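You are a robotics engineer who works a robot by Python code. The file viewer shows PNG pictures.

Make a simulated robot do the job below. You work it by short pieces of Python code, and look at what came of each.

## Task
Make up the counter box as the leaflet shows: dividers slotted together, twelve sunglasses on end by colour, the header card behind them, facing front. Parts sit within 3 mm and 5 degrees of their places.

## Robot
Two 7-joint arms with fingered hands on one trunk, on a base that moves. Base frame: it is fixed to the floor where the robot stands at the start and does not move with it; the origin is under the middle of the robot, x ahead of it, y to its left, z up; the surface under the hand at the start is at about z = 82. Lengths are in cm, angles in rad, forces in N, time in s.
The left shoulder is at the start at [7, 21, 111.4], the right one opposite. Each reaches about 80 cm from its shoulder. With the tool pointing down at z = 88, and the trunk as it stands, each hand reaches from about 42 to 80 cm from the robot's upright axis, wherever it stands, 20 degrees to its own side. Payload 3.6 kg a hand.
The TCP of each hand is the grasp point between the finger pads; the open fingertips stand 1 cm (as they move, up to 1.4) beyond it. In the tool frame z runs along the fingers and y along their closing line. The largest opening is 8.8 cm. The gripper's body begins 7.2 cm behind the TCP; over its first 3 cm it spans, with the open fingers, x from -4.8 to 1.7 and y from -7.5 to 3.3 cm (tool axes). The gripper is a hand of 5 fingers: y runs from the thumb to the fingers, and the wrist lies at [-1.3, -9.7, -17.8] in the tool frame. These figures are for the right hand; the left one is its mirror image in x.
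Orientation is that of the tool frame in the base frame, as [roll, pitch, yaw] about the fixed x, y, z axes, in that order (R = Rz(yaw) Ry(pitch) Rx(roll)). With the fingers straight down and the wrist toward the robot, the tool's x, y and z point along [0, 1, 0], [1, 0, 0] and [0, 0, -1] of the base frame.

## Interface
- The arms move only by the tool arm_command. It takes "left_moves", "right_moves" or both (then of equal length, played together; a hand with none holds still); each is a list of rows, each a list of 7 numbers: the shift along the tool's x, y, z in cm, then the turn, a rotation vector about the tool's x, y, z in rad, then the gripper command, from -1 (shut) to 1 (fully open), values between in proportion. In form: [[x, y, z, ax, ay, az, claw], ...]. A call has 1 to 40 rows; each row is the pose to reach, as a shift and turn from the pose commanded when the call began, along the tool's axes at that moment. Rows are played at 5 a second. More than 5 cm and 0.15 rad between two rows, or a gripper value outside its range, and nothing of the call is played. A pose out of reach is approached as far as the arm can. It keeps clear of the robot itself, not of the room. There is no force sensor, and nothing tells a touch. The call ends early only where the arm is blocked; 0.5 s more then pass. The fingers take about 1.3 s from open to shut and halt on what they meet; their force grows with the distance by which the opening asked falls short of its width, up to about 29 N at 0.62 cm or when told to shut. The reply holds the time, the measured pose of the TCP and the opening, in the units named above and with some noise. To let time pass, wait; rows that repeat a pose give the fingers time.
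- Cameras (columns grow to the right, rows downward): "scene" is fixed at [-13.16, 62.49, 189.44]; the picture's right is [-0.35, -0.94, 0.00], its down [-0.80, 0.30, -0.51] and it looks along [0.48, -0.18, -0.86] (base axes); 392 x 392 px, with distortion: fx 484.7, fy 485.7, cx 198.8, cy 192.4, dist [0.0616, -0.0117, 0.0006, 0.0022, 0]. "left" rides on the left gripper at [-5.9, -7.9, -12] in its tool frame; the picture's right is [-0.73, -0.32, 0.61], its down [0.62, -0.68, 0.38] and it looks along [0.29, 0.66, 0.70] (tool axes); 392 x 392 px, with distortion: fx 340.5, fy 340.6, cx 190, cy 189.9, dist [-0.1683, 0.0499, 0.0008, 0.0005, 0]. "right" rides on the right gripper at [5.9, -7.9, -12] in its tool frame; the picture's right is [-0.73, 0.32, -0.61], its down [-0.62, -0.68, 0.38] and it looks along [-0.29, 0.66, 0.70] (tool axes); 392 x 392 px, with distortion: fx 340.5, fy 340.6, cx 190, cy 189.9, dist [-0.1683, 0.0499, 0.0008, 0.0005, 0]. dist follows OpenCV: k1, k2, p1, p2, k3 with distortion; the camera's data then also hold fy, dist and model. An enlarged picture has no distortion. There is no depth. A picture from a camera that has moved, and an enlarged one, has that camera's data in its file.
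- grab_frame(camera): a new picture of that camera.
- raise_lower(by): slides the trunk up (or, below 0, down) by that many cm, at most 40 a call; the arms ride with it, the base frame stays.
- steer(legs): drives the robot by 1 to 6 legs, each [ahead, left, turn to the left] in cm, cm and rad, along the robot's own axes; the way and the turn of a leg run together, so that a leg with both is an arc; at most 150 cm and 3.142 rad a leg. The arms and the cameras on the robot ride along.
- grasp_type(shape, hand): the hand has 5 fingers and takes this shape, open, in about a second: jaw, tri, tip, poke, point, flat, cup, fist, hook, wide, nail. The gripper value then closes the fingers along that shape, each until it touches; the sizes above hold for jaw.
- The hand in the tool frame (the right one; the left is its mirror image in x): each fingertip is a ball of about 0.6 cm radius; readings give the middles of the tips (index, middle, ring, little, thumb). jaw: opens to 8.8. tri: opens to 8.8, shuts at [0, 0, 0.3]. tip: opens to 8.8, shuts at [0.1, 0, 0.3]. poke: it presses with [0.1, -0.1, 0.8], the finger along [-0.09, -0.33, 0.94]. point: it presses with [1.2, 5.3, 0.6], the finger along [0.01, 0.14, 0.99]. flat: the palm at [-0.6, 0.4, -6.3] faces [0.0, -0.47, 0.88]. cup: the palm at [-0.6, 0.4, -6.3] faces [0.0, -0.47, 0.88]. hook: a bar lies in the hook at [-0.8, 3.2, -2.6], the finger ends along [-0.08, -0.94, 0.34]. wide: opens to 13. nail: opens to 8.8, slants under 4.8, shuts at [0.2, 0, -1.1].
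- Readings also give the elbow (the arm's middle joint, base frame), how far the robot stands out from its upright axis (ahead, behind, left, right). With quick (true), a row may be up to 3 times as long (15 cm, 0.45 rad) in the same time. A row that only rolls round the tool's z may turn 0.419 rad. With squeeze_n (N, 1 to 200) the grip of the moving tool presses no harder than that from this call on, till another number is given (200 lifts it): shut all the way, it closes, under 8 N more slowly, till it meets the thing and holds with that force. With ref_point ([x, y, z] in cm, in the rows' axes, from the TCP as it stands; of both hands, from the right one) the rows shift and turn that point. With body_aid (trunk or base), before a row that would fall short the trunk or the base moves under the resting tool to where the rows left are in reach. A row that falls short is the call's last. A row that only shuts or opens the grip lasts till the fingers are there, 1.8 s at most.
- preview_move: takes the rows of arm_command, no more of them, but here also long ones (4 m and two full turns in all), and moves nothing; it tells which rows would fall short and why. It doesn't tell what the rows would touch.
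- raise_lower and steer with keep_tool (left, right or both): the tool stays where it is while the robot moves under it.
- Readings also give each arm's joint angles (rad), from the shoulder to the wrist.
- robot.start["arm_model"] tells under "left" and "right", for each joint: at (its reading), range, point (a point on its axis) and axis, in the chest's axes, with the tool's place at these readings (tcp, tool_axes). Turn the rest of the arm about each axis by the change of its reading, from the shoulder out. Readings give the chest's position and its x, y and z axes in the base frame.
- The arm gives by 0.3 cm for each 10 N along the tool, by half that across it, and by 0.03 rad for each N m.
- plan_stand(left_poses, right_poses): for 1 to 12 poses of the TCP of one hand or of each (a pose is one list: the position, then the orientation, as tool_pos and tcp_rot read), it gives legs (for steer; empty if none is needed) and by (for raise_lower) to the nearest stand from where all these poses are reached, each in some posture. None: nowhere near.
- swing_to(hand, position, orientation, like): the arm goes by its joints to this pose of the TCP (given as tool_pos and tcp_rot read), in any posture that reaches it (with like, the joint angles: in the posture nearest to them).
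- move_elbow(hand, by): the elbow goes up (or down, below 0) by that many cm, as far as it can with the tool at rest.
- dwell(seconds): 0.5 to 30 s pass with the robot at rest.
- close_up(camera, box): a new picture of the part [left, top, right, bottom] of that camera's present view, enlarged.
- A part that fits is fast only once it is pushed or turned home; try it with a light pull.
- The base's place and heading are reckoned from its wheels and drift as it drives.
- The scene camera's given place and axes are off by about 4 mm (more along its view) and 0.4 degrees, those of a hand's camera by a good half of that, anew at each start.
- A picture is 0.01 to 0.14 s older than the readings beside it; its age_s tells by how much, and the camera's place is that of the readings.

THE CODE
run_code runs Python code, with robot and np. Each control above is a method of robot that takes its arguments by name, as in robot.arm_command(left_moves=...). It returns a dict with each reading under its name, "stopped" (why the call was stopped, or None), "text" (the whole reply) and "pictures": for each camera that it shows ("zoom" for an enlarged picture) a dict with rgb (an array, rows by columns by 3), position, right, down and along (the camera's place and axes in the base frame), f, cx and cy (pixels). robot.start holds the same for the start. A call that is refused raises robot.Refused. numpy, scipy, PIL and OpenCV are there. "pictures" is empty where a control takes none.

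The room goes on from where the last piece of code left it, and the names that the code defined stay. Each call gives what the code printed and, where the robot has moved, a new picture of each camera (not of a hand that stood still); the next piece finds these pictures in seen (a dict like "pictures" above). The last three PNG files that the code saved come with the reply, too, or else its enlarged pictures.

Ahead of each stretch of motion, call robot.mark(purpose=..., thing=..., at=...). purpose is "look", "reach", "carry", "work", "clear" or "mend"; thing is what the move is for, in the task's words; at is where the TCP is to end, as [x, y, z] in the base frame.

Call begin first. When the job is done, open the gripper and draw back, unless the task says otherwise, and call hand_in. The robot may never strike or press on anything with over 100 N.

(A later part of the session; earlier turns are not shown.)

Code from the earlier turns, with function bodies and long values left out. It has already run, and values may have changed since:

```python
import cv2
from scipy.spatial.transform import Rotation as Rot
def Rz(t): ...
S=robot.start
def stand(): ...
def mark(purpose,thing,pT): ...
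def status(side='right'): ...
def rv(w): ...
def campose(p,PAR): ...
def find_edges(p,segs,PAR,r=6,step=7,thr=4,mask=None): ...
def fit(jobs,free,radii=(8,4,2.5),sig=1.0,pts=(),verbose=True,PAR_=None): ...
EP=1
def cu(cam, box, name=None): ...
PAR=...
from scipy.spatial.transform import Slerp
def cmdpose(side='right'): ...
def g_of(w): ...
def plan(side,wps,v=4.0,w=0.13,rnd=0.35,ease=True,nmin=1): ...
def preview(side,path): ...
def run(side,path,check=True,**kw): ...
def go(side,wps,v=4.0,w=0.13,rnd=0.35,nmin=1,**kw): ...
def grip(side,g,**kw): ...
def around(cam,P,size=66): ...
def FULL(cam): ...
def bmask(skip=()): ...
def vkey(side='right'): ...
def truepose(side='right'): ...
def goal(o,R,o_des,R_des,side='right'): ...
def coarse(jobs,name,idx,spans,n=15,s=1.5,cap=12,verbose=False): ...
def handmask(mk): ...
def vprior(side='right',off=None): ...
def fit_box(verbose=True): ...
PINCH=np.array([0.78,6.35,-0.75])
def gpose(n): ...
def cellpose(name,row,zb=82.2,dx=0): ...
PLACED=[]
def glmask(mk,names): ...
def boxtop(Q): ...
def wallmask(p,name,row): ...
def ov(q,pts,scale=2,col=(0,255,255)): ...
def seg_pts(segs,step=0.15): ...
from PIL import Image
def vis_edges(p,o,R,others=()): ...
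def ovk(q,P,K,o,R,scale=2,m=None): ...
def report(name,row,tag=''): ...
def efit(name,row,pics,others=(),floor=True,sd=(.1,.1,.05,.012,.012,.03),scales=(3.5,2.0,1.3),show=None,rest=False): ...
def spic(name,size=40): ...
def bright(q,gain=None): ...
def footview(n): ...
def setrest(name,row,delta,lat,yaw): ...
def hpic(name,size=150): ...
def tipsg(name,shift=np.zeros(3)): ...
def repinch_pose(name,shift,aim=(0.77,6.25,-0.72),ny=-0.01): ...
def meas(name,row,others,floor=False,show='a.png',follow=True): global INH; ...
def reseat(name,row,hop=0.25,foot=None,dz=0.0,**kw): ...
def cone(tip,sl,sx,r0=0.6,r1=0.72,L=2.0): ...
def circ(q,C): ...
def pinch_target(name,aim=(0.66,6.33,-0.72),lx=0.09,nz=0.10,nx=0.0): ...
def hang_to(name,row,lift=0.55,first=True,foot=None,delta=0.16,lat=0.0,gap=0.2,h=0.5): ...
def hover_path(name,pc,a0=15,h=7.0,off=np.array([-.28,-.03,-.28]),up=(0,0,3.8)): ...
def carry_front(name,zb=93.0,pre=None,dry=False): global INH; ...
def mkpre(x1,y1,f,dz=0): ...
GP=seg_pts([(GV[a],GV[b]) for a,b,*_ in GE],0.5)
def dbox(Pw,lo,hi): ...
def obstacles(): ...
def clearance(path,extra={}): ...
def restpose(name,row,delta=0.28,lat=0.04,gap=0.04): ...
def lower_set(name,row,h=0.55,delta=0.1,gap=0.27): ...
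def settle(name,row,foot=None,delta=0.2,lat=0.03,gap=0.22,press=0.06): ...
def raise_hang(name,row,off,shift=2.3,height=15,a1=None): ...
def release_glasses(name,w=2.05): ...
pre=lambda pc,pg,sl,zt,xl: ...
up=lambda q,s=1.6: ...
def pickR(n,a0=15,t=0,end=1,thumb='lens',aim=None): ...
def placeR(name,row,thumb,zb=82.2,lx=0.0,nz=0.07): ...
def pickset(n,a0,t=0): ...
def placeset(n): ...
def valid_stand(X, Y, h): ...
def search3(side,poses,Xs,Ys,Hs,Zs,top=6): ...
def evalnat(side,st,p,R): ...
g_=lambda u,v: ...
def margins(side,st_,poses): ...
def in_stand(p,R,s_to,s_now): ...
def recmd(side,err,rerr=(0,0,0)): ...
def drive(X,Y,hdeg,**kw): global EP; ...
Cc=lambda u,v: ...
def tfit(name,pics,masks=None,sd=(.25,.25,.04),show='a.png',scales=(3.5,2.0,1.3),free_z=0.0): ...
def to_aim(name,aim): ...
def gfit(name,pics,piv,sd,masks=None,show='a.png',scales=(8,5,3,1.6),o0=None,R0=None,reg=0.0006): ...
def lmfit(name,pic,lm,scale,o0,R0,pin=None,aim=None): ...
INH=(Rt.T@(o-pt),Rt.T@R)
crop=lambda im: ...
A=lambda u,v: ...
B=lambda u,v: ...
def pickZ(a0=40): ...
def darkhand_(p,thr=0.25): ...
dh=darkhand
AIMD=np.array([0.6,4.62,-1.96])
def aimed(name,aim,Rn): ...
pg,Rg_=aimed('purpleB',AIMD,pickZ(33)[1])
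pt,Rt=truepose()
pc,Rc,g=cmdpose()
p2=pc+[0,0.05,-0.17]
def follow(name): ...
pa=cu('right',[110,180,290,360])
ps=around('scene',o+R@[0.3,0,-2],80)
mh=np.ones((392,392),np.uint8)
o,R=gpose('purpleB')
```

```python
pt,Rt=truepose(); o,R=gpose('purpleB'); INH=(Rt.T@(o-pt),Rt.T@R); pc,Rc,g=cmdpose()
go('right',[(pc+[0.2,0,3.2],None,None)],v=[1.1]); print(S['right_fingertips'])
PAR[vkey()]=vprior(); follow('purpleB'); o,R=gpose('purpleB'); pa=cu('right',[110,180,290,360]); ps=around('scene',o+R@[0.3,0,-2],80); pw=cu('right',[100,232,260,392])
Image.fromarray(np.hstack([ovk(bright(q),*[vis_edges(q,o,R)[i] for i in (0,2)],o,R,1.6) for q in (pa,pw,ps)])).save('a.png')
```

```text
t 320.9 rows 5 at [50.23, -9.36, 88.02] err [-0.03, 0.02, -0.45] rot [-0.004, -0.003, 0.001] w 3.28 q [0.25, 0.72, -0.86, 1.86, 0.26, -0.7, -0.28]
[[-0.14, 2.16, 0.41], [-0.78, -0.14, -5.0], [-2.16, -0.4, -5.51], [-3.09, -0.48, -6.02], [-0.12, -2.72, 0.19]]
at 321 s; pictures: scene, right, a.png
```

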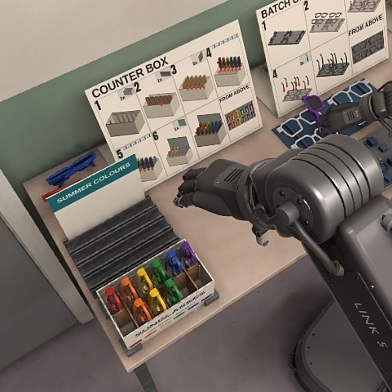

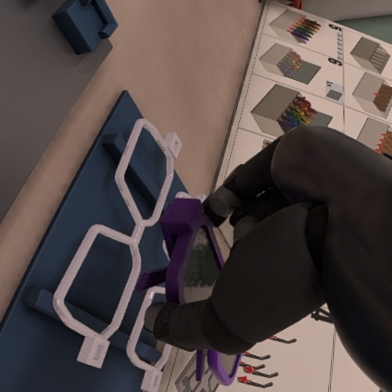

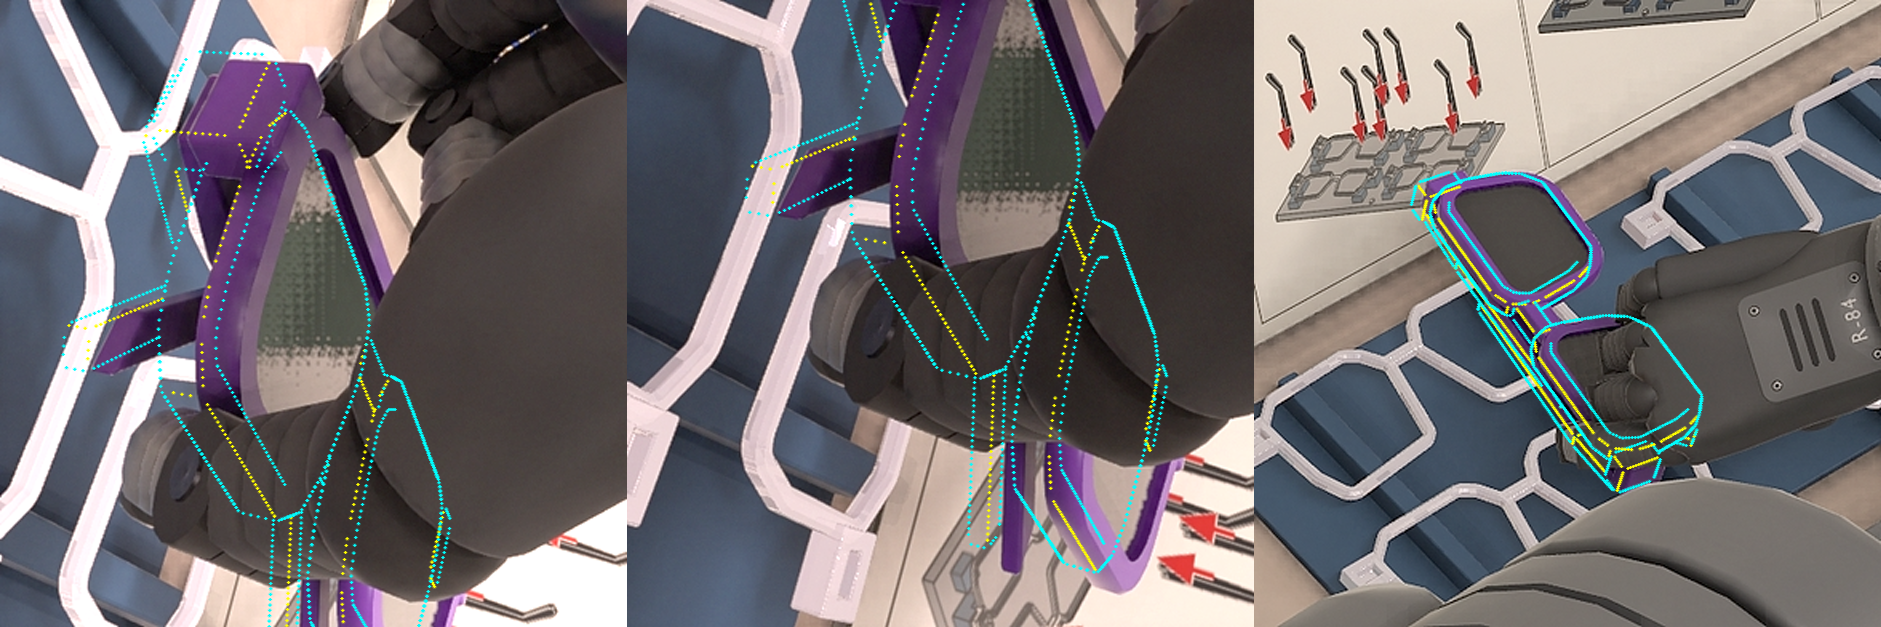

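```python
gfit('purpleB',[pa,pw],[0,5,-2],[.2,.2,.2,.03,.03,.03],masks=[mh>0,None],scales=(7,4,2.5,1.5),reg=0.001,show='b.png'); tipsg('purpleB')
pt,Rt=truepose(); o,R=gpose('purpleB'); INH=(Rt.T@(o-pt),Rt.T@R); pc,Rc,g=cmdpose()
od,Rd=cellpose('purpleB','front',83.6); Rfin=Rd@INH[1].T; pfin=od-Rfin@INH[0]; print(pfin,Rfin.round(2))
STD=(-8.2,58.8,0)
margins('right',(*STD,132.4),[(pfin,Rfin),(pfin+[0,0,10],Rfin),(np.array([32.5,36.5,107]),Rfin)])
ptr,Rtr=in_stand([32.5,36.5,107],Rfin,STD,stand()); sl=Slerp([0,1],Rot.from_matrix([Rc,Rtr]))
path=plan('right',[(pc+[0,-1.5,6],sl(0.15).as_matrix(),None),(ptr,Rtr,None)],v=[1.8,2.5],w=0.11); print(ptr,preview('right',path),len(path))
for p_,R_,_ in path[::2]:
    W=(GP@INH[1].T+INH[0])@R_.T+p_; print(p_.round(1),'zmin %.1f'%W[:,2].min(),'board %.1f'%((63+0.557*(W[:,2]-82)-W[:,0])*0.874).min(),'cam',(p_+R_@[5.9,-7.9,-12]).round(0),'low',(p_+R_@[-4.8,0,-5]).round(0))
```

```text
purpleB [55.72 -8.57 88.73] normal [-0.01 -0.02 -1.  ] long [-0.98  0.22  0.01] score 0.51
  tips [[0.79, 5.01, 0.08], [0.7, 5.06, -4.81]] normal in tool [0.554, -0.017, 0.832] long in tool [0.832, 0.018, -0.554]
[32.76 41.97 95.88] [[-0.    1.    0.03]
 [ 0.55 -0.02  0.83]
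 [ 0.83  0.02 -0.55]]
    [(-120, 0.45), (-105, 0.51), (-90, 0.56), (-75, 0.56), (-60, 0.56)] [ 0.07  1.13 -0.79  1.95  1.78 -0.09  0.21] [  2.  11. 118.]
    [(-120, -0.09), (-105, 0.29), (-90, 0.29), (-75, 0.29), (-60, 0.29)] [ 0.    1.3  -0.54  2.22  1.1  -0.22  1.08] [  1.   8. 123.]
    [(-120, -0.52), (-105, 0.26), (-90, 0.35), (-75, 0.35), (-60, 0.35)] [-0.47  1.28  0.03  2.16  1.84 -0.32  0.35] [ -3.   8. 123.]
[ 44.65 -18.66 107.  ] every row is in reach 20
[50.3 -9.5 89. ] zmin 86.9 board 3.2 cam [ 37. -15.  96.] low [ 52. -10.  96.]
[ 50.3 -10.3  92.3] zmin 88.7 board 4.4 cam [ 38. -15. 100.] low [ 52. -11.  99.]
[ 50.  -11.2  95. ] zmin 90.0 board 5.6 cam [ 38. -16. 103.] low [ 53. -13. 101.]
[ 49.3 -12.3  96.7] zmin 89.9 board 7.0 cam [ 38. -17. 106.] low [ 52. -15. 102.]
[ 48.5 -13.3  98.4] zmin 90.0 board 8.6 cam [ 38. -19. 109.] low [ 52. -17. 103.]
[ 47.8 -14.3 100.1] zmin 90.4 board 10.4 cam [ 38. -20. 111.] low [ 51. -19. 104.]
[ 47.  -15.4 101.8] zmin 91.1 board 12.5 cam [ 38. -21. 113.] low [ 50. -21. 104.]
[ 46.3 -16.4 103.4] zmin 92.0 board 14.8 cam [ 38. -23. 115.] low [ 49. -23. 105.]
[ 45.5 -17.5 105.1] zmin 93.0 board 17.3 cam [ 38. -25. 117.] low [ 48. -24. 105.]
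[ 44.8 -18.5 106.7] zmin 94.4 board 19.9 cam [ 38. -27. 118.] low [ 47. -25. 106.]
at 321 s; pictures: scene, b.png
```

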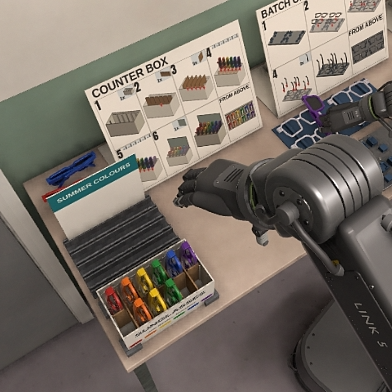

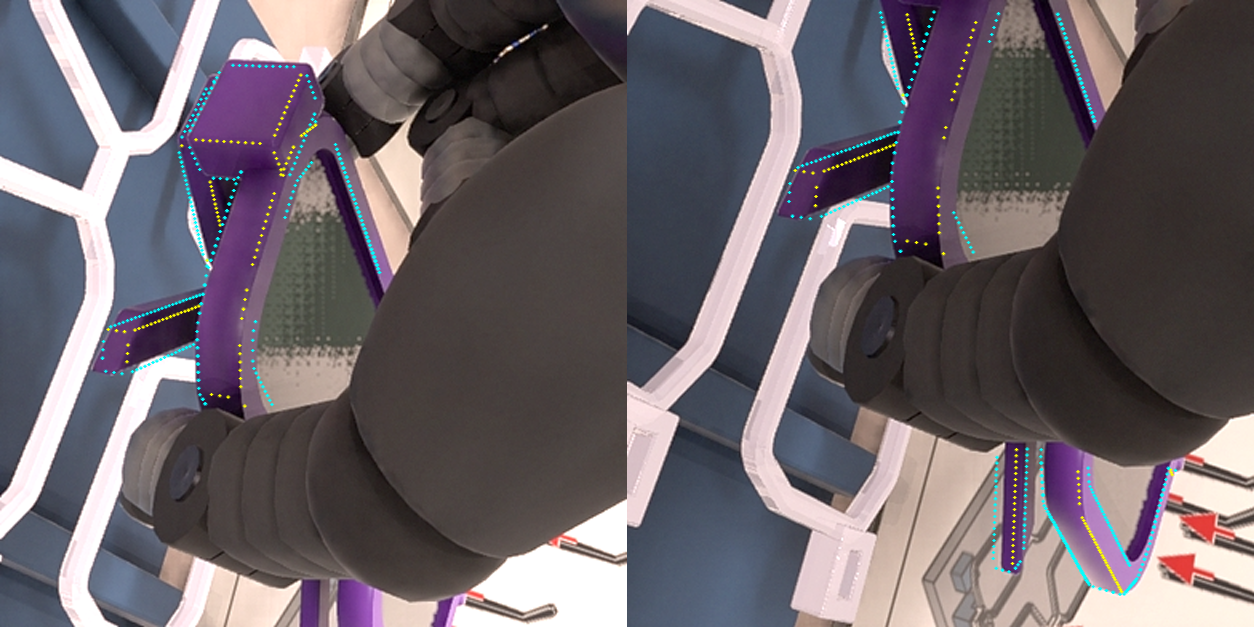

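```python
mark('carry','purple sunglasses',pfin); run('right',path); print(S['right_fingertips'])
PAR[vkey()]=vprior(); follow('purpleB'); o,R=gpose('purpleB'); pa=cu('right',[110,180,290,360]); pw=cu('right',[100,232,260,392]); ps=around('scene',o+R@[0.3,0,-2],70)
Image.fromarray(np.hstack([ovk(bright(q),*[vis_edges(q,o,R)[i] for i in (0,2)],o,R,1.6) for q in (pa,pw,ps)])).save('a.png')
```

```text
t 325.5 rows 20 at [44.54, -18.65, 106.44] err [-0.12, 0.01, -0.56] rot [-0.002, -0.004, -0.002] w 3.23 q [-0.6, 1.36, 0.08, 2.17, 2.05, -0.22, 0.15]
[[-0.14, 2.16, 0.41], [-0.78, -0.14, -5.0], [-2.16, -0.4, -5.51], [-3.09, -0.48, -6.02], [-0.12, -2.72, 0.19]]
at 325 s; pictures: scene, right, a.png
```

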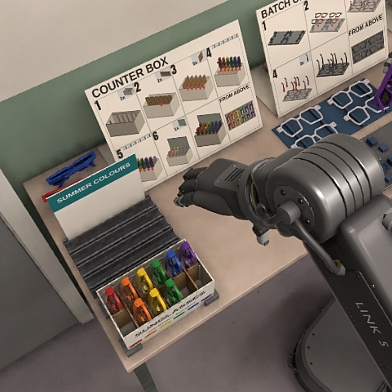

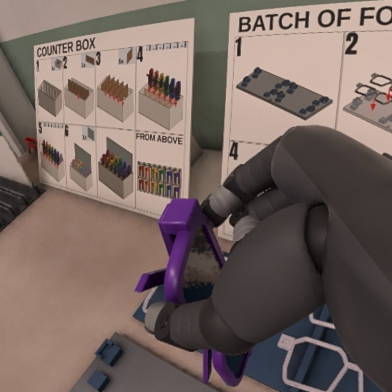

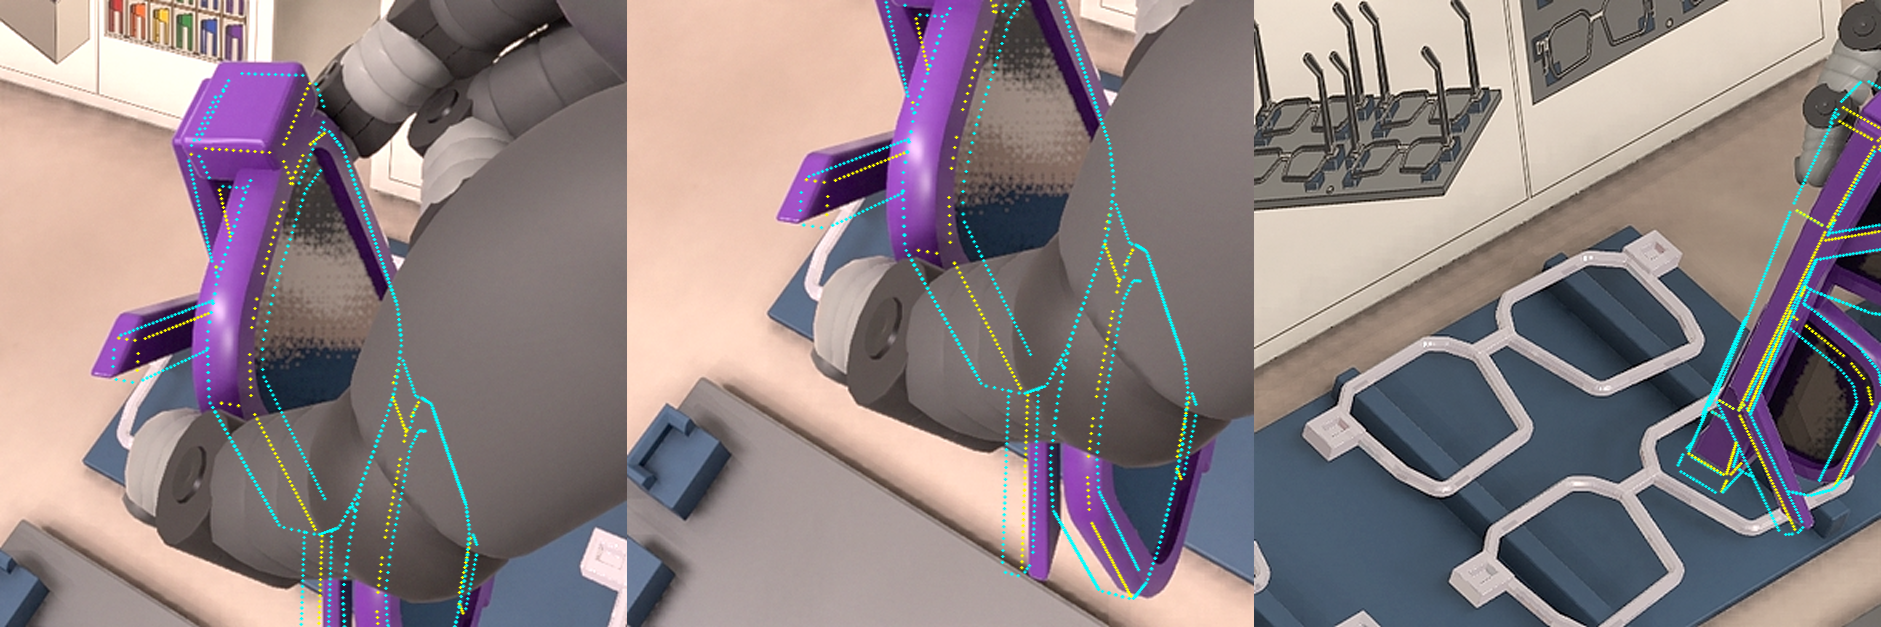

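```python
drive(*STD); status(); print(S['right_fingertips'])
PAR[vkey()]=vprior(); follow('purpleB'); o,R=gpose('purpleB'); Rf=FULL('right'); ps=around('scene',o+R@[0.3,0,-2],80)
Image.fromarray(np.hstack([ov(Rf,[seg_pts(boxtop(PAR),0.4)],2),ovk(ps,*[vis_edges(ps,o,R)[i] for i in (0,2)],o,R,2)])).save('a.png')
```

```text
leg [ 0.46 66.63 -0.25]
  stand [ -7.61  59.32  -0.01 132.36] stopped None
t 329.6 right T [ 32.1   36.53 106.61] y [0.999, -0.032, 0.02] z [0.037, 0.833, -0.553] w 3.35 q [-0.6   1.36  0.08  2.17  2.05 -0.23  0.15] E [ -3.   8. 125.] stand [ -7.61  59.32  -0.01 132.36]
[[0.02, 1.95, 0.34], [-0.78, -0.14, -5.0], [-2.16, -0.4, -5.51], [-3.09, -0.48, -6.02], [0.0, -2.79, 0.3]]
at 330 s; pictures: scene, right, left, a.png
```

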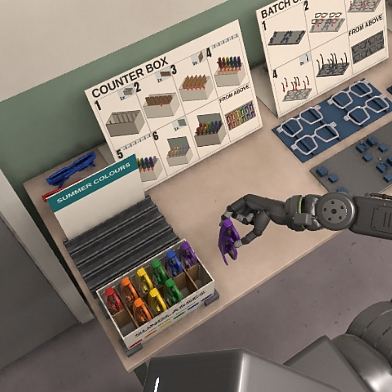

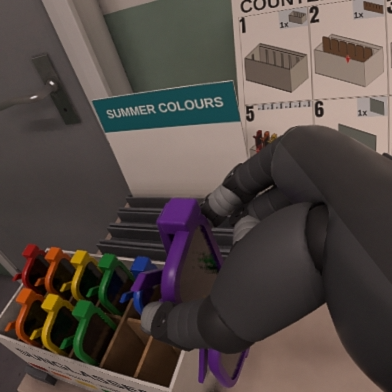

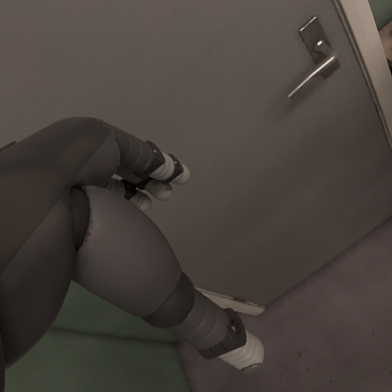

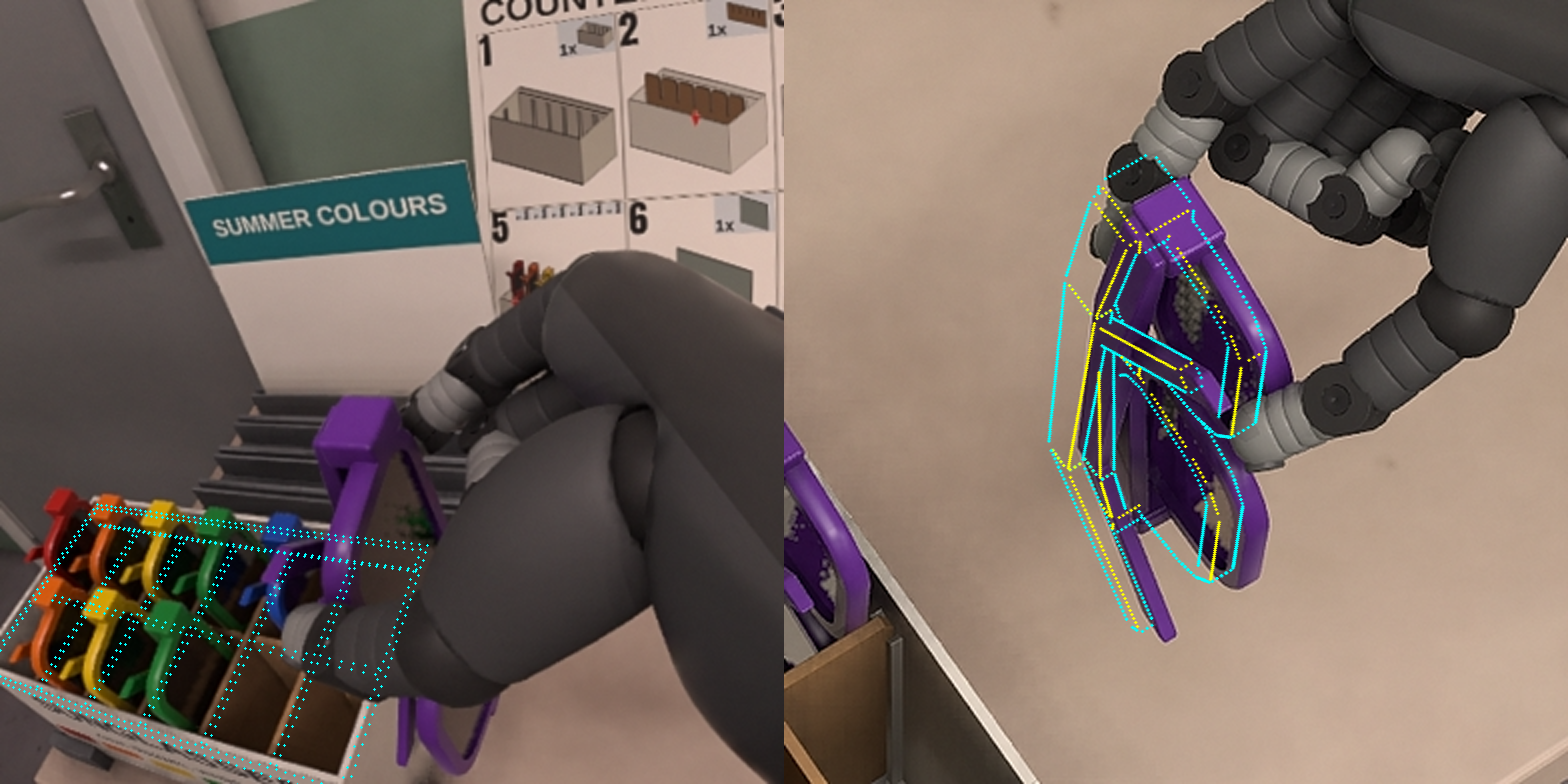

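```python
def cardtop(P):
    y0,y1=51.5-10.515,51.5+10.515; X=60.93-0.13
    return np.array([[[X,y0,102.13],[X,y1,102.13]],[[X,y0,102.13],[X-0.45,y0,92]],[[X,y1,102.13],[X-0.45,y1,92]]])
fit_box(False); print(PAR['bp']); PAR[vkey()]=np.zeros(6)
qs=[cu('right',b) for b in ([0,290,100,390],[70,300,162,392],[110,300,202,392],[0,235,80,315])]; qc=cu('right',[85,65,250,230])
darkhand=dh; D='d%d'%EP; d0=PAR[D].copy()
jb=[(q,boxtop,glmask(handmask(bmask()),PLACED)) for q in qs]
coarse(jb,D,(0,1,2),(1.0,1.0,.15),n=31,s=2.5); print(PAR[D])
fit(jb+[(qc,cardtop,None)],{D:(d0,[1,1,.12,.02])},radii=(8,5,3),sig=3,verbose=True)
P_=seg_pts(np.concatenate([boxtop(PAR),cardtop(PAR)]),0.25)
Image.fromarray(np.hstack([ov(q,[P_],1.2) for q in qs[:3]+[qc]])).save('a.png')
```

```text
[-0.02  0.08 -0.  ]
[ 0.21 -0.56 -0.15  0.  ]
  d3 [0.2205, -0.5138, -0.2478, 0.0003] +- [0.015, 0.016, 0.02, 0.001]
  n/med res [(31, 0.17), (15, 0.47), (53, 0.3), (35, 0.31), (93, 0.28)]
at 330 s; pictures: a.png
```

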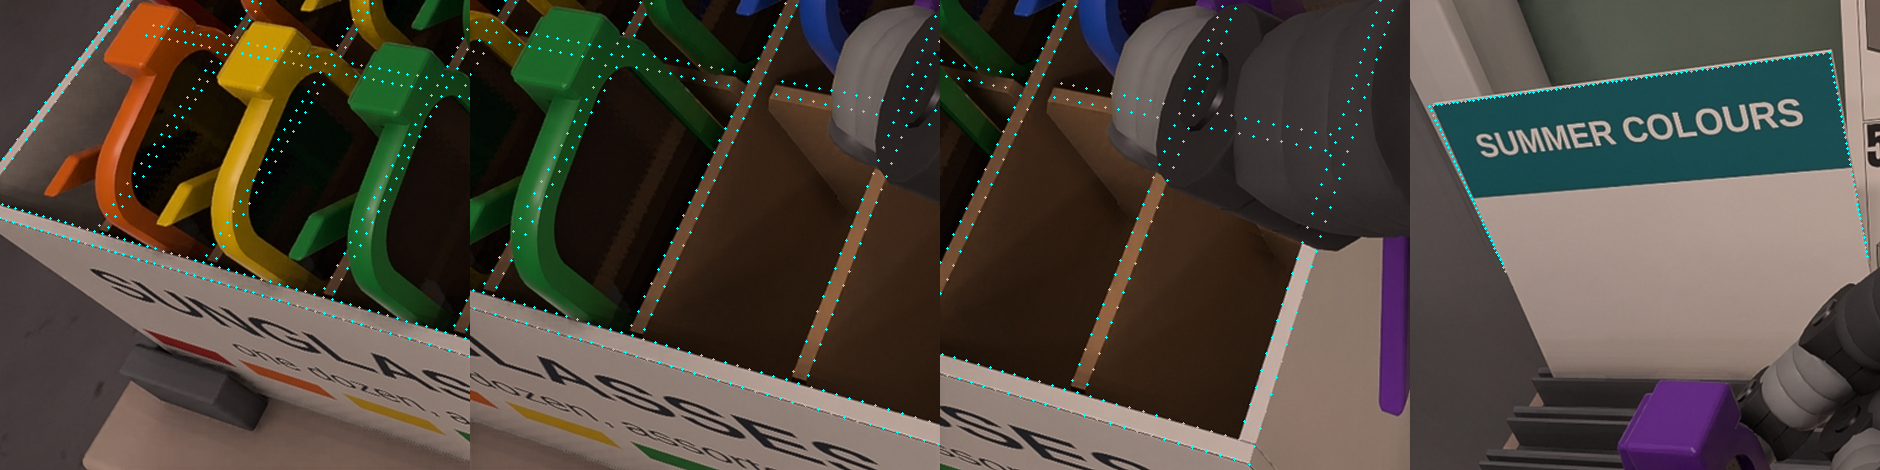

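```python
V=vkey(); PAR[V]=np.array([0.04,0,-0.07,0,0,0.]); PAR[D][:3]+=[-0.04,0,0.07]; print(truepose()[0]-cmdpose()[0])
follow('purpleB'); o,R=gpose('purpleB'); pa=cu('right',[110,180,290,360]); pw=cu('right',[100,232,260,392]); ps=around('scene',o+R@[0.3,0,-2],60)
darkhand=darkhand_
gfit('purpleB',[pa,pw,ps],[0,5,-2],[.2,.2,.2,.04,.04,.04],masks=[mh>0,None,None],scales=(8,4,2.5,1.5),reg=0.0006); tg=tipsg('purpleB'); darkhand=dh
pt,Rt=truepose(); o,R=gpose('purpleB'); INH=(Rt.T@(o-pt),Rt.T@R)
pt,Rt=truepose(); tips=np.array(S['right_fingertips'])[[0,4]]@Rt.T+pt
q=around('scene',tips.mean(0),40); C_=[]
for c in tips:
    v=c-campose(q,PAR)[0]; v/=np.linalg.norm(v); a_=np.cross(v,[0,0,1.]); a_/=np.linalg.norm(a_); b_=np.cross(v,a_); th=np.linspace(0,2*np.pi,30)[:,None]; C_.append(c+0.6*(a_*np.cos(th)+b_*np.sin(th)))
Image.fromarray(ov(q,C_,2)).save('b.png')
```

```text
[-0.07  0.04 -0.63]
  purpleB [ 34.09  35.09 101.77] normal [ 0.05  1.   -0.02] long [-0.03  0.02  1.  ] score 0.45
  tips [[1.08, 4.48, 0.26], [0.93, 4.52, -4.48]] normal in tool [0.537, 0.022, 0.844] long in tool [0.844, -0.007, -0.536]
at 330 s; pictures: a.png, b.png
```

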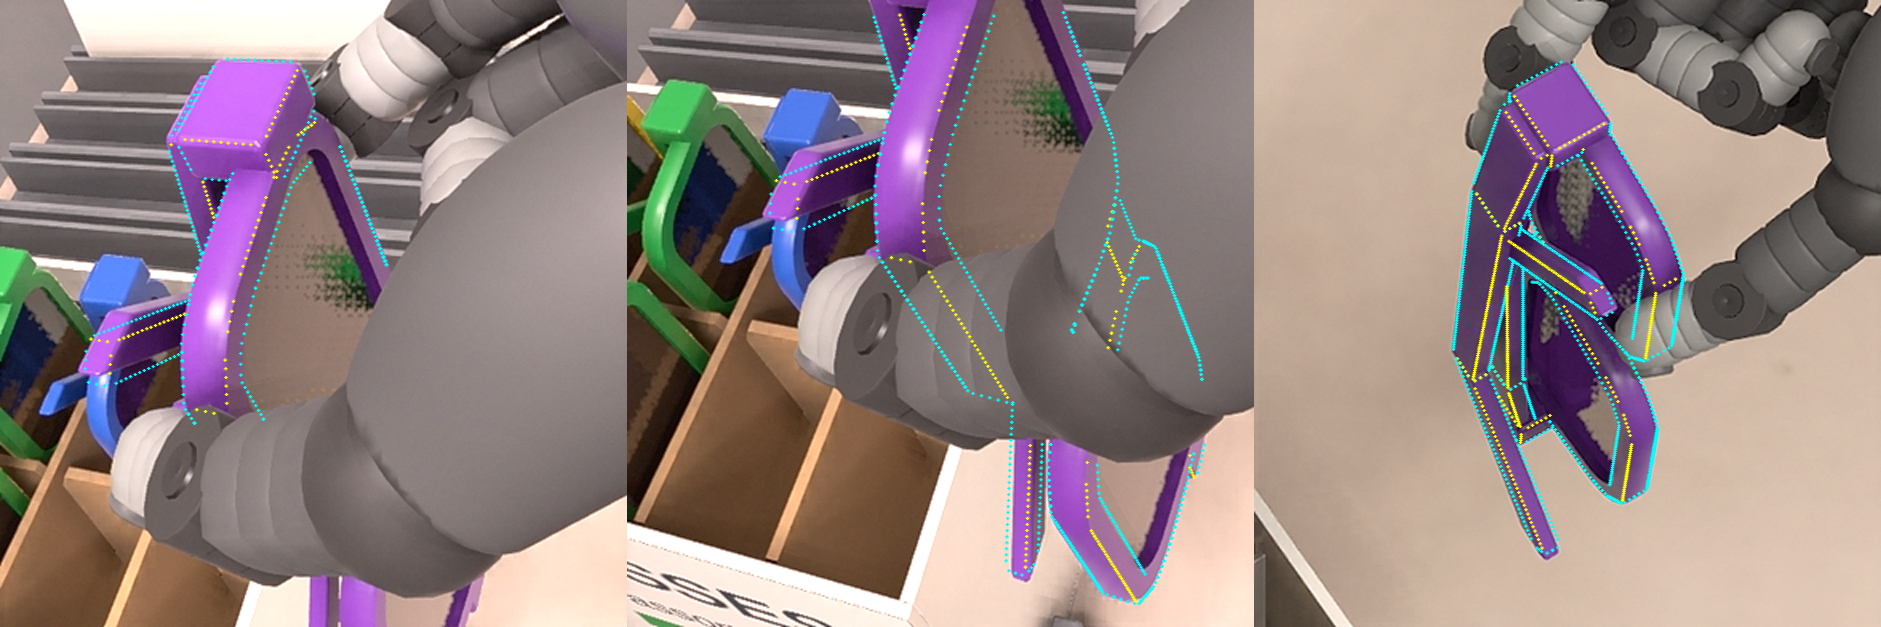

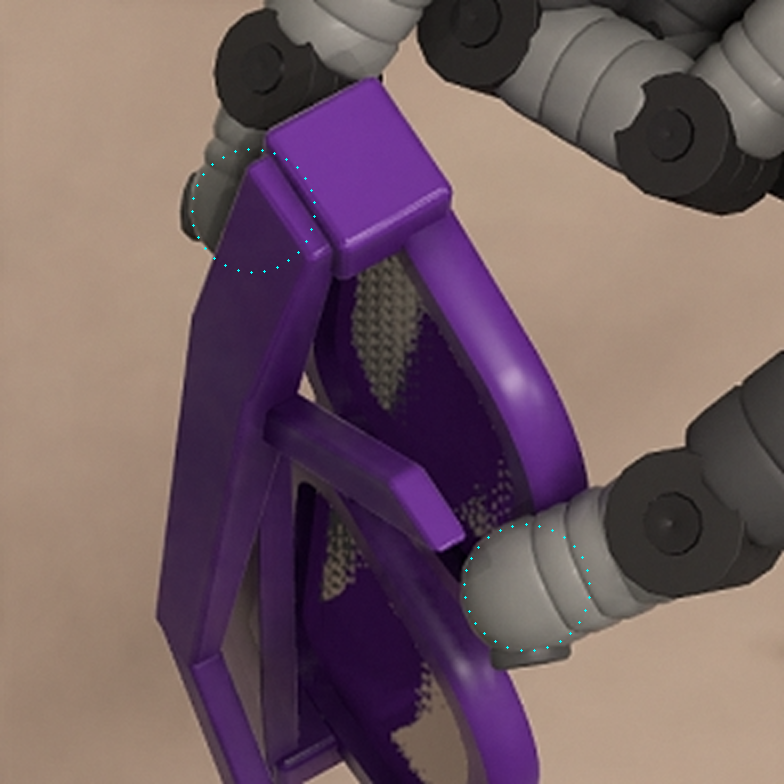

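```python
o,R=gpose('purpleB'); od,Rd=cellpose('purpleB','front',93.0,-0.1); pg,Rg_=goal(o,R,od,Rd); pc,Rc,_=cmdpose(); mark('carry','purple sunglasses',pg-[0,0,9])
go('right',[(pg+[-0.5,-1.5,0.9],Rg_,None),(pg,None,None)],v=[2,1.2],w=0.1)
def measP(show='a.png'):
    global INH,darkhand
    V=vkey(); PAR[V]=vprior(); vp=PAR[V].copy(); qs=[cu('right',b) for b in ([0,200,100,300],[0,292,100,392],[70,300,162,392])]
    jb=[(q,boxtop,glmask(handmask(bmask()),PLACED+['purpleB'])) for q in qs]; jb=[j for j in jb if len(find_edges(j[0],j[1](PAR),PAR,r=12,mask=j[2]))>10]
    if jb: coarse(jb,V,(0,1,2),(.35,.35,.2),n=21,s=2); fit(jb,{V:(vp,[.12,.12,.1,.003,.003,.003])},radii=(7,4),sig=3,verbose=False)
    print('  view',(PAR[V]-vp).round(2),len(jb)); follow('purpleB'); o,R=gpose('purpleB')
    pa=cu('right',[110,180,290,360]); pw=cu('right',[100,232,260,392]); ps=around('scene',o+R@[0.3,0,-2],56); darkhand=darkhand_
    gfit('purpleB',[pa,pw,ps],[0,5,-2],[.12,.12,.1,.015,.015,.015],masks=[(mh>0)&~wallmask(pa,'purpleB','front'),~wallmask(pw,'purpleB','front'),~wallmask(ps,'purpleB','front')],scales=(4,2.5,1.5),reg=0.0006,show=show); darkhand=dh
    tipsg('purpleB'); pt,Rt=truepose(); o,R=gpose('purpleB'); INH=(Rt.T@(o-pt),Rt.T@R); return report('purpleB','front')
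f,t,x=measP()
```

```text
t 331.9 rows 6 at [32.99, 42.36, 104.82] err [-0.14, 0.25, -0.43] rot [-0.003, -0.003, 0.001] w 3.39 q [0.03, 1.27, -0.58, 2.18, 1.4, -0.23, 0.78]
  view [-0.01  0.03  0.03  0.   -0.    0.  ] 2
  purpleB [ 35.11  41.69 100.03] normal [-0.06  1.   -0.  ] long [-0.03 -0.    1.  ] score 0.40
  tips [[0.67, 4.99, 0.03], [0.82, 5.04, -4.78]] normal in tool [0.533, -0.041, 0.845] long in tool [0.844, -0.04, -0.534]
purpleB  foot [ 0.45  0.2  10.82] top [ 0.02  0.24 10.84] centre [ 0.19  0.16 10.8 ] |10.80| turn [-0.  -1.8  3.7] tot 4.2 gap 0.95
at 332 s; pictures: scene, right, a.png
```

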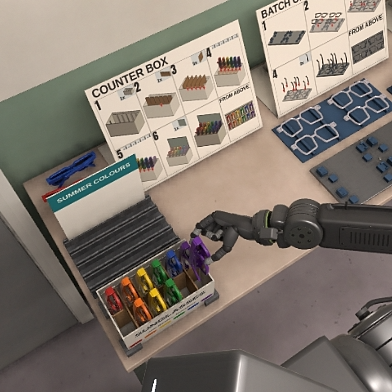

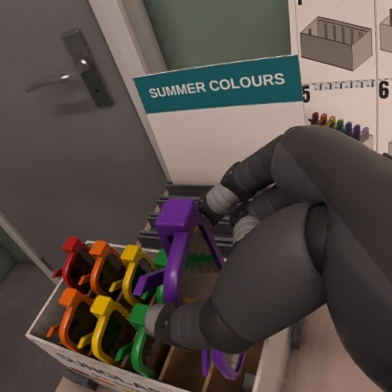

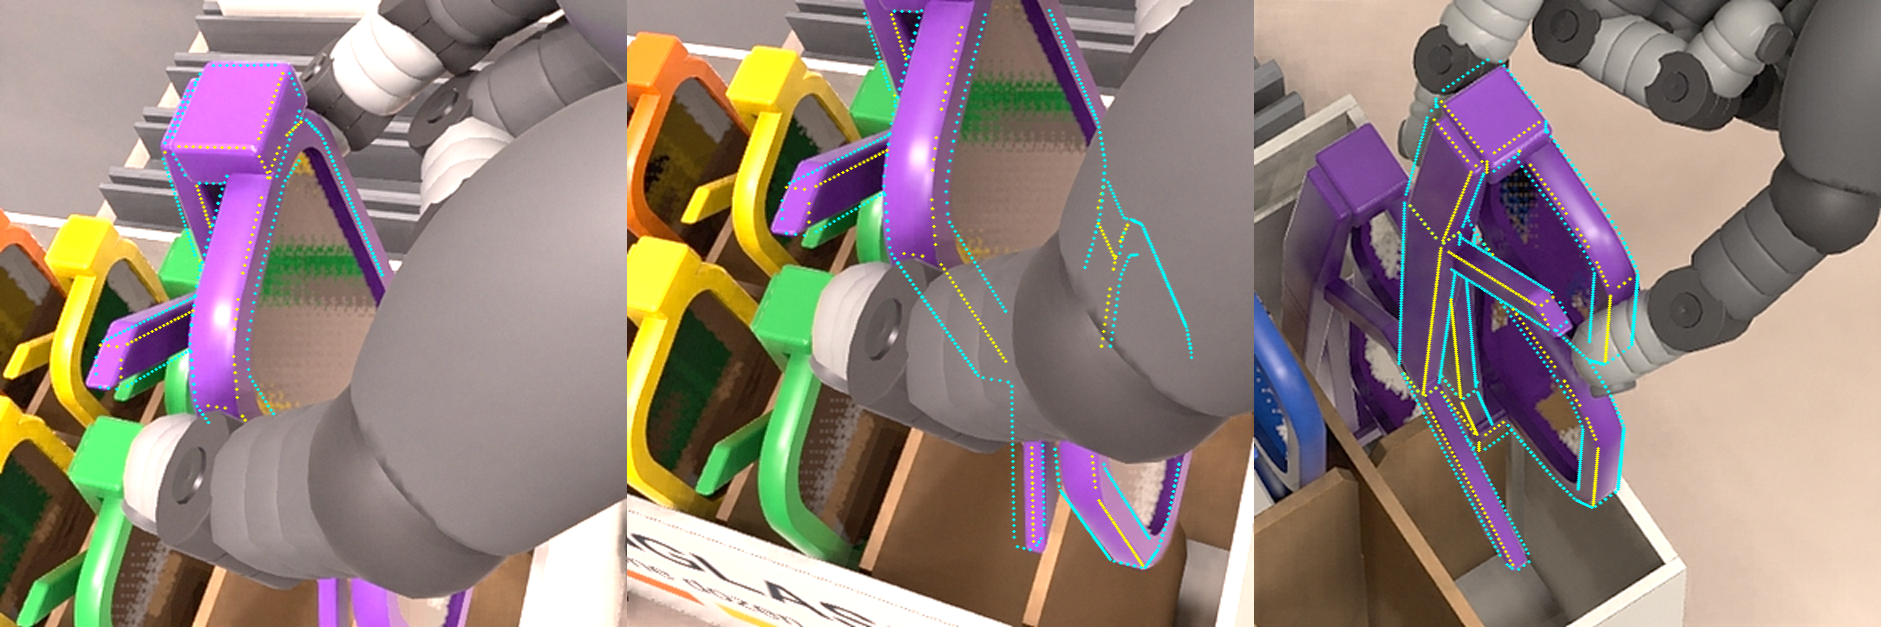

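```python
o,R=gpose('purpleB'); od,Rd=cellpose('purpleB','front',92.4,0.0); p1,R1=goal(o,R,od+[0,-0.05,0],Rd)
od,Rd=restpose('purpleB','front',delta=0.08,lat=-0.03,gap=0.27); p2,R2=goal(o,R,od+[0,0,1.45],Rd)
go('right',[(p1,R1,None),(p1-[0,0,3.5],None,None),(np.r_[p2[:2]*0.8+p1[:2]*0.2,p2[2]+1.2],Slerp([0,1],Rot.from_matrix([R1,R2]))(0.8).as_matrix(),None),(p2,R2,None)],v=[0.6,1.3,1.9,0.8],w=0.04,rnd=0.25)
f,t,x=measP(); print(S['right_fingertips'])
```

```text
t 334.2 rows 10 at [32.77, 42.23, 95.44] err [-0.02, 0.31, -0.44] rot [-0.004, -0.005, -0.001] w 3.27 q [0.22, 1.18, -1.02, 1.96, 1.33, 0.03, 0.73]
  view [0. 0. 0. 0. 0. 0.] 0
  purpleB [34.75 41.67 90.41] normal [0.06 1.   0.06] long [-0.02 -0.06  1.  ] score 0.48
  tips [[0.65, 5.11, -0.07], [0.46, 5.21, -4.75]] normal in tool [0.581, 0.013, 0.814] long in tool [0.814, -0.029, -0.581]
purpleB  foot [0.09 0.73 1.27] top [-0.18 -0.03  1.26] centre [-0.02  0.38  1.28] |1.33| turn [ 3.2 -1.1 -3.2] tot 4.7 gap 0.35 
[[0.09, 1.98, 0.33], [-0.78, -0.14, -5.0], [-2.16, -0.4, -5.51], [-3.09, -0.48, -6.02], [-0.01, -2.71, 0.24]]
at 334 s; pictures: scene, right, a.png
```

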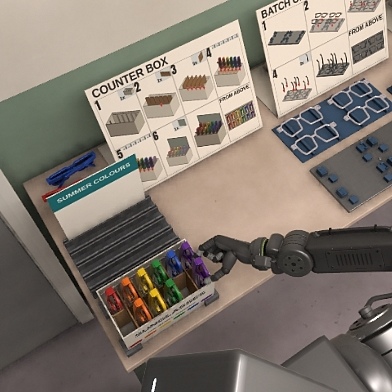

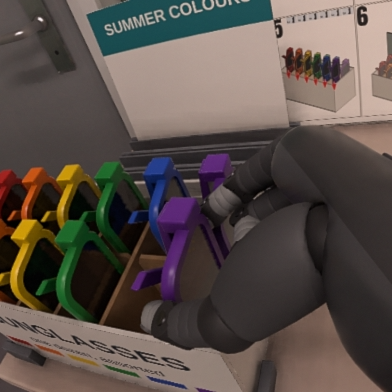

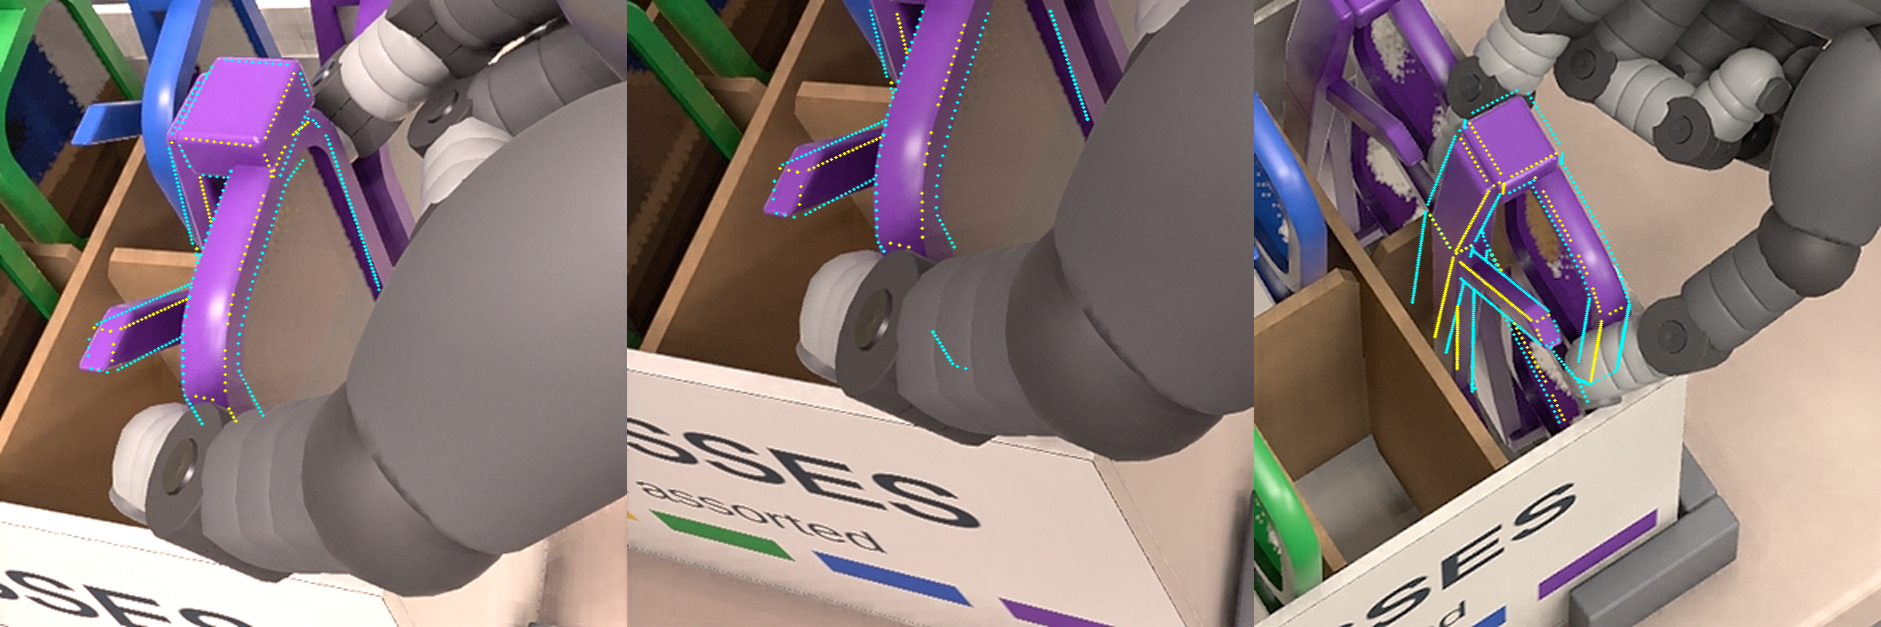

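```python
od,Rd=restpose('purpleB','front',delta=0.1,lat=0.1,gap=0.27); o,R=gpose('purpleB'); ps=around('scene',od+[-1,0.8,2.5],44); ps['_rm']=np.zeros((392,392),bool)
top=o+R@PINCH; R0=Rz(-0.04)@Rd; PAR['purpleB']=np.r_[top-R0@PINCH,Rot.from_matrix(R0).as_rotvec()]
out,ims=efit('purpleB','front',[ps],floor=False,sd=(.12,.12,.05,.015,.015,.03),scales=(5,3,2,1.3)); a=footview('purpleB')
out,im2=efit('purple2','back',[spic('purple2')],others=['blue1','purpleB'],rest=True)
Image.fromarray(np.hstack([ims[0],cv2.resize(a,(588,588)),im2[0]])).save('a.png')
```

```text
purpleB  foot [-0.12 -0.26  1.27] top [-0.26  0.09  1.27] centre [-0.17 -0.04  1.24] |1.26| turn [-1.6 -0.7 -2.8] tot 3.3 gap 0.23 score 0.48
purple2  foot [ 0.17 -0.04  0.01] top [-0.75  0.12  0.02] centre [-0.31  0.03 -0.05] |0.32| turn [-0.7 -3.9  0.8] tot 4.1 gap 0.02 score 0.47
at 334 s; pictures: a.png
```

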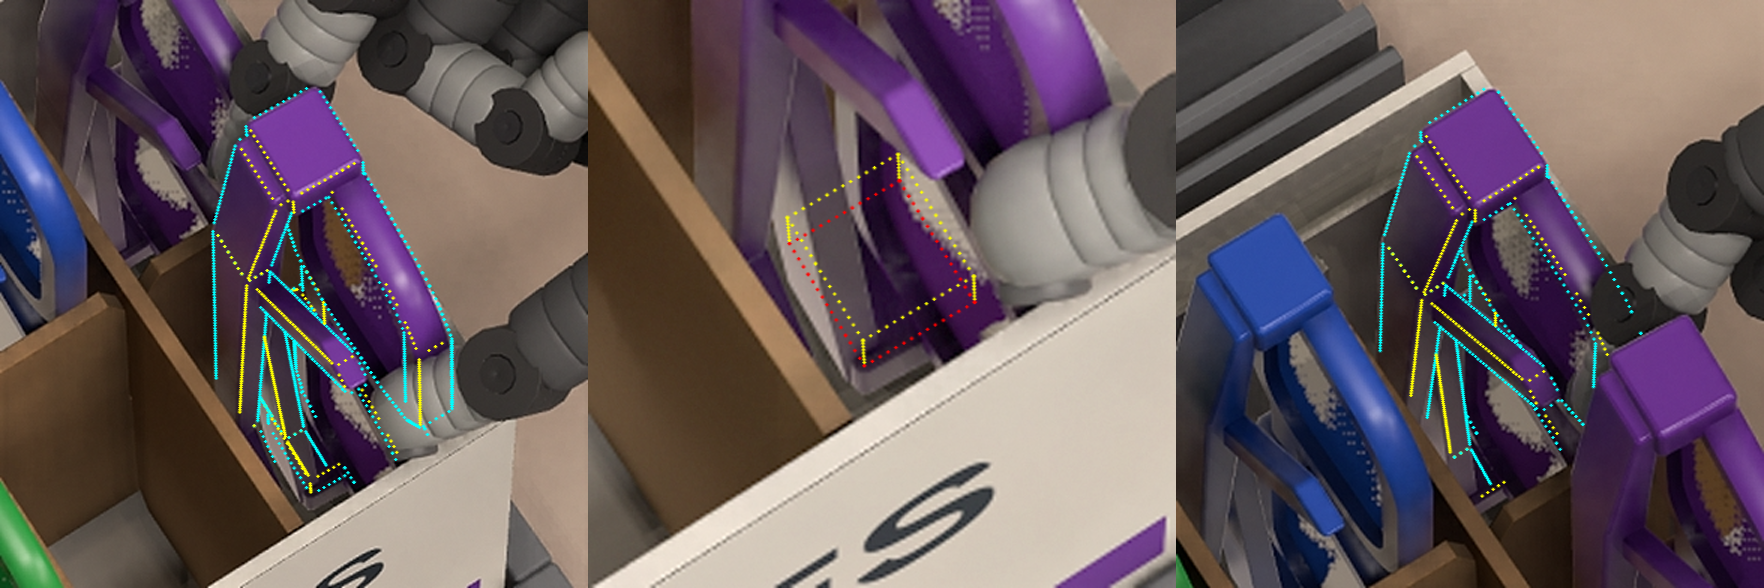

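```python
pc,Rc,_=cmdpose(); dR=rv([0.014,-0.034,0.045]); p2=pc+[0.05,0.02,-0.1]
run('right',[(p2,dR@Rc,-1),(p2,dR@Rc,-1)])
mark('clear','purple sunglasses',p2+[0,-3,3]); grip('right',g_of(5.0)); PLACED.append('purpleB'); print(S['right_fingertips'])
od,Rd=restpose('purpleB','front',delta=0.15,lat=0.0,gap=0.08); PAR['purpleB']=np.r_[od,Rot.from_matrix(Rd).as_rotvec()]
ps=around('scene',od+[-1,0.8,1.5],44); ps['_rm']=np.zeros((392,392),bool)
out,ims=efit('purpleB','front',[ps],floor=True,sd=(.15,.25,.05,.025,.025,.08),scales=(7,4,2,1.3)); a=footview('purpleB')
Image.fromarray(np.hstack([ims[0],cv2.resize(a,(588,588))])).save('a.png')
```

```text
t 335.1 rows 2 at [32.78, 42.19, 95.15] err [-0.07, 0.25, -0.63] rot [-0.007, -0.001, -0.004] w 3.27 q [0.58, 1.22, -1.44, 1.93, 1.18, 0.19, 0.93]
t 336.7 rows 1 at [32.8, 42.22, 95.14] err [-0.04, 0.29, -0.64] rot [-0.007, -0.001, -0.004] w 5.20 q [0.58, 1.22, -1.44, 1.93, 1.18, 0.19, 0.93]
[[-0.05, 3.12, 0.35], [-0.67, -0.29, -3.99], [-2.14, -0.68, -4.89], [-3.02, -0.63, -5.46], [-0.04, -3.2, 0.25]]
purpleB  foot [ 0.1  -0.12  0.02] top [-0.58  0.26  0.02] centre [-0.25  0.09 -0.04] |0.26| turn [-1.7 -2.9 -0.9] tot 3.5 gap 0.06 score 0.55
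at 337 s; pictures: scene, right, a.png
```

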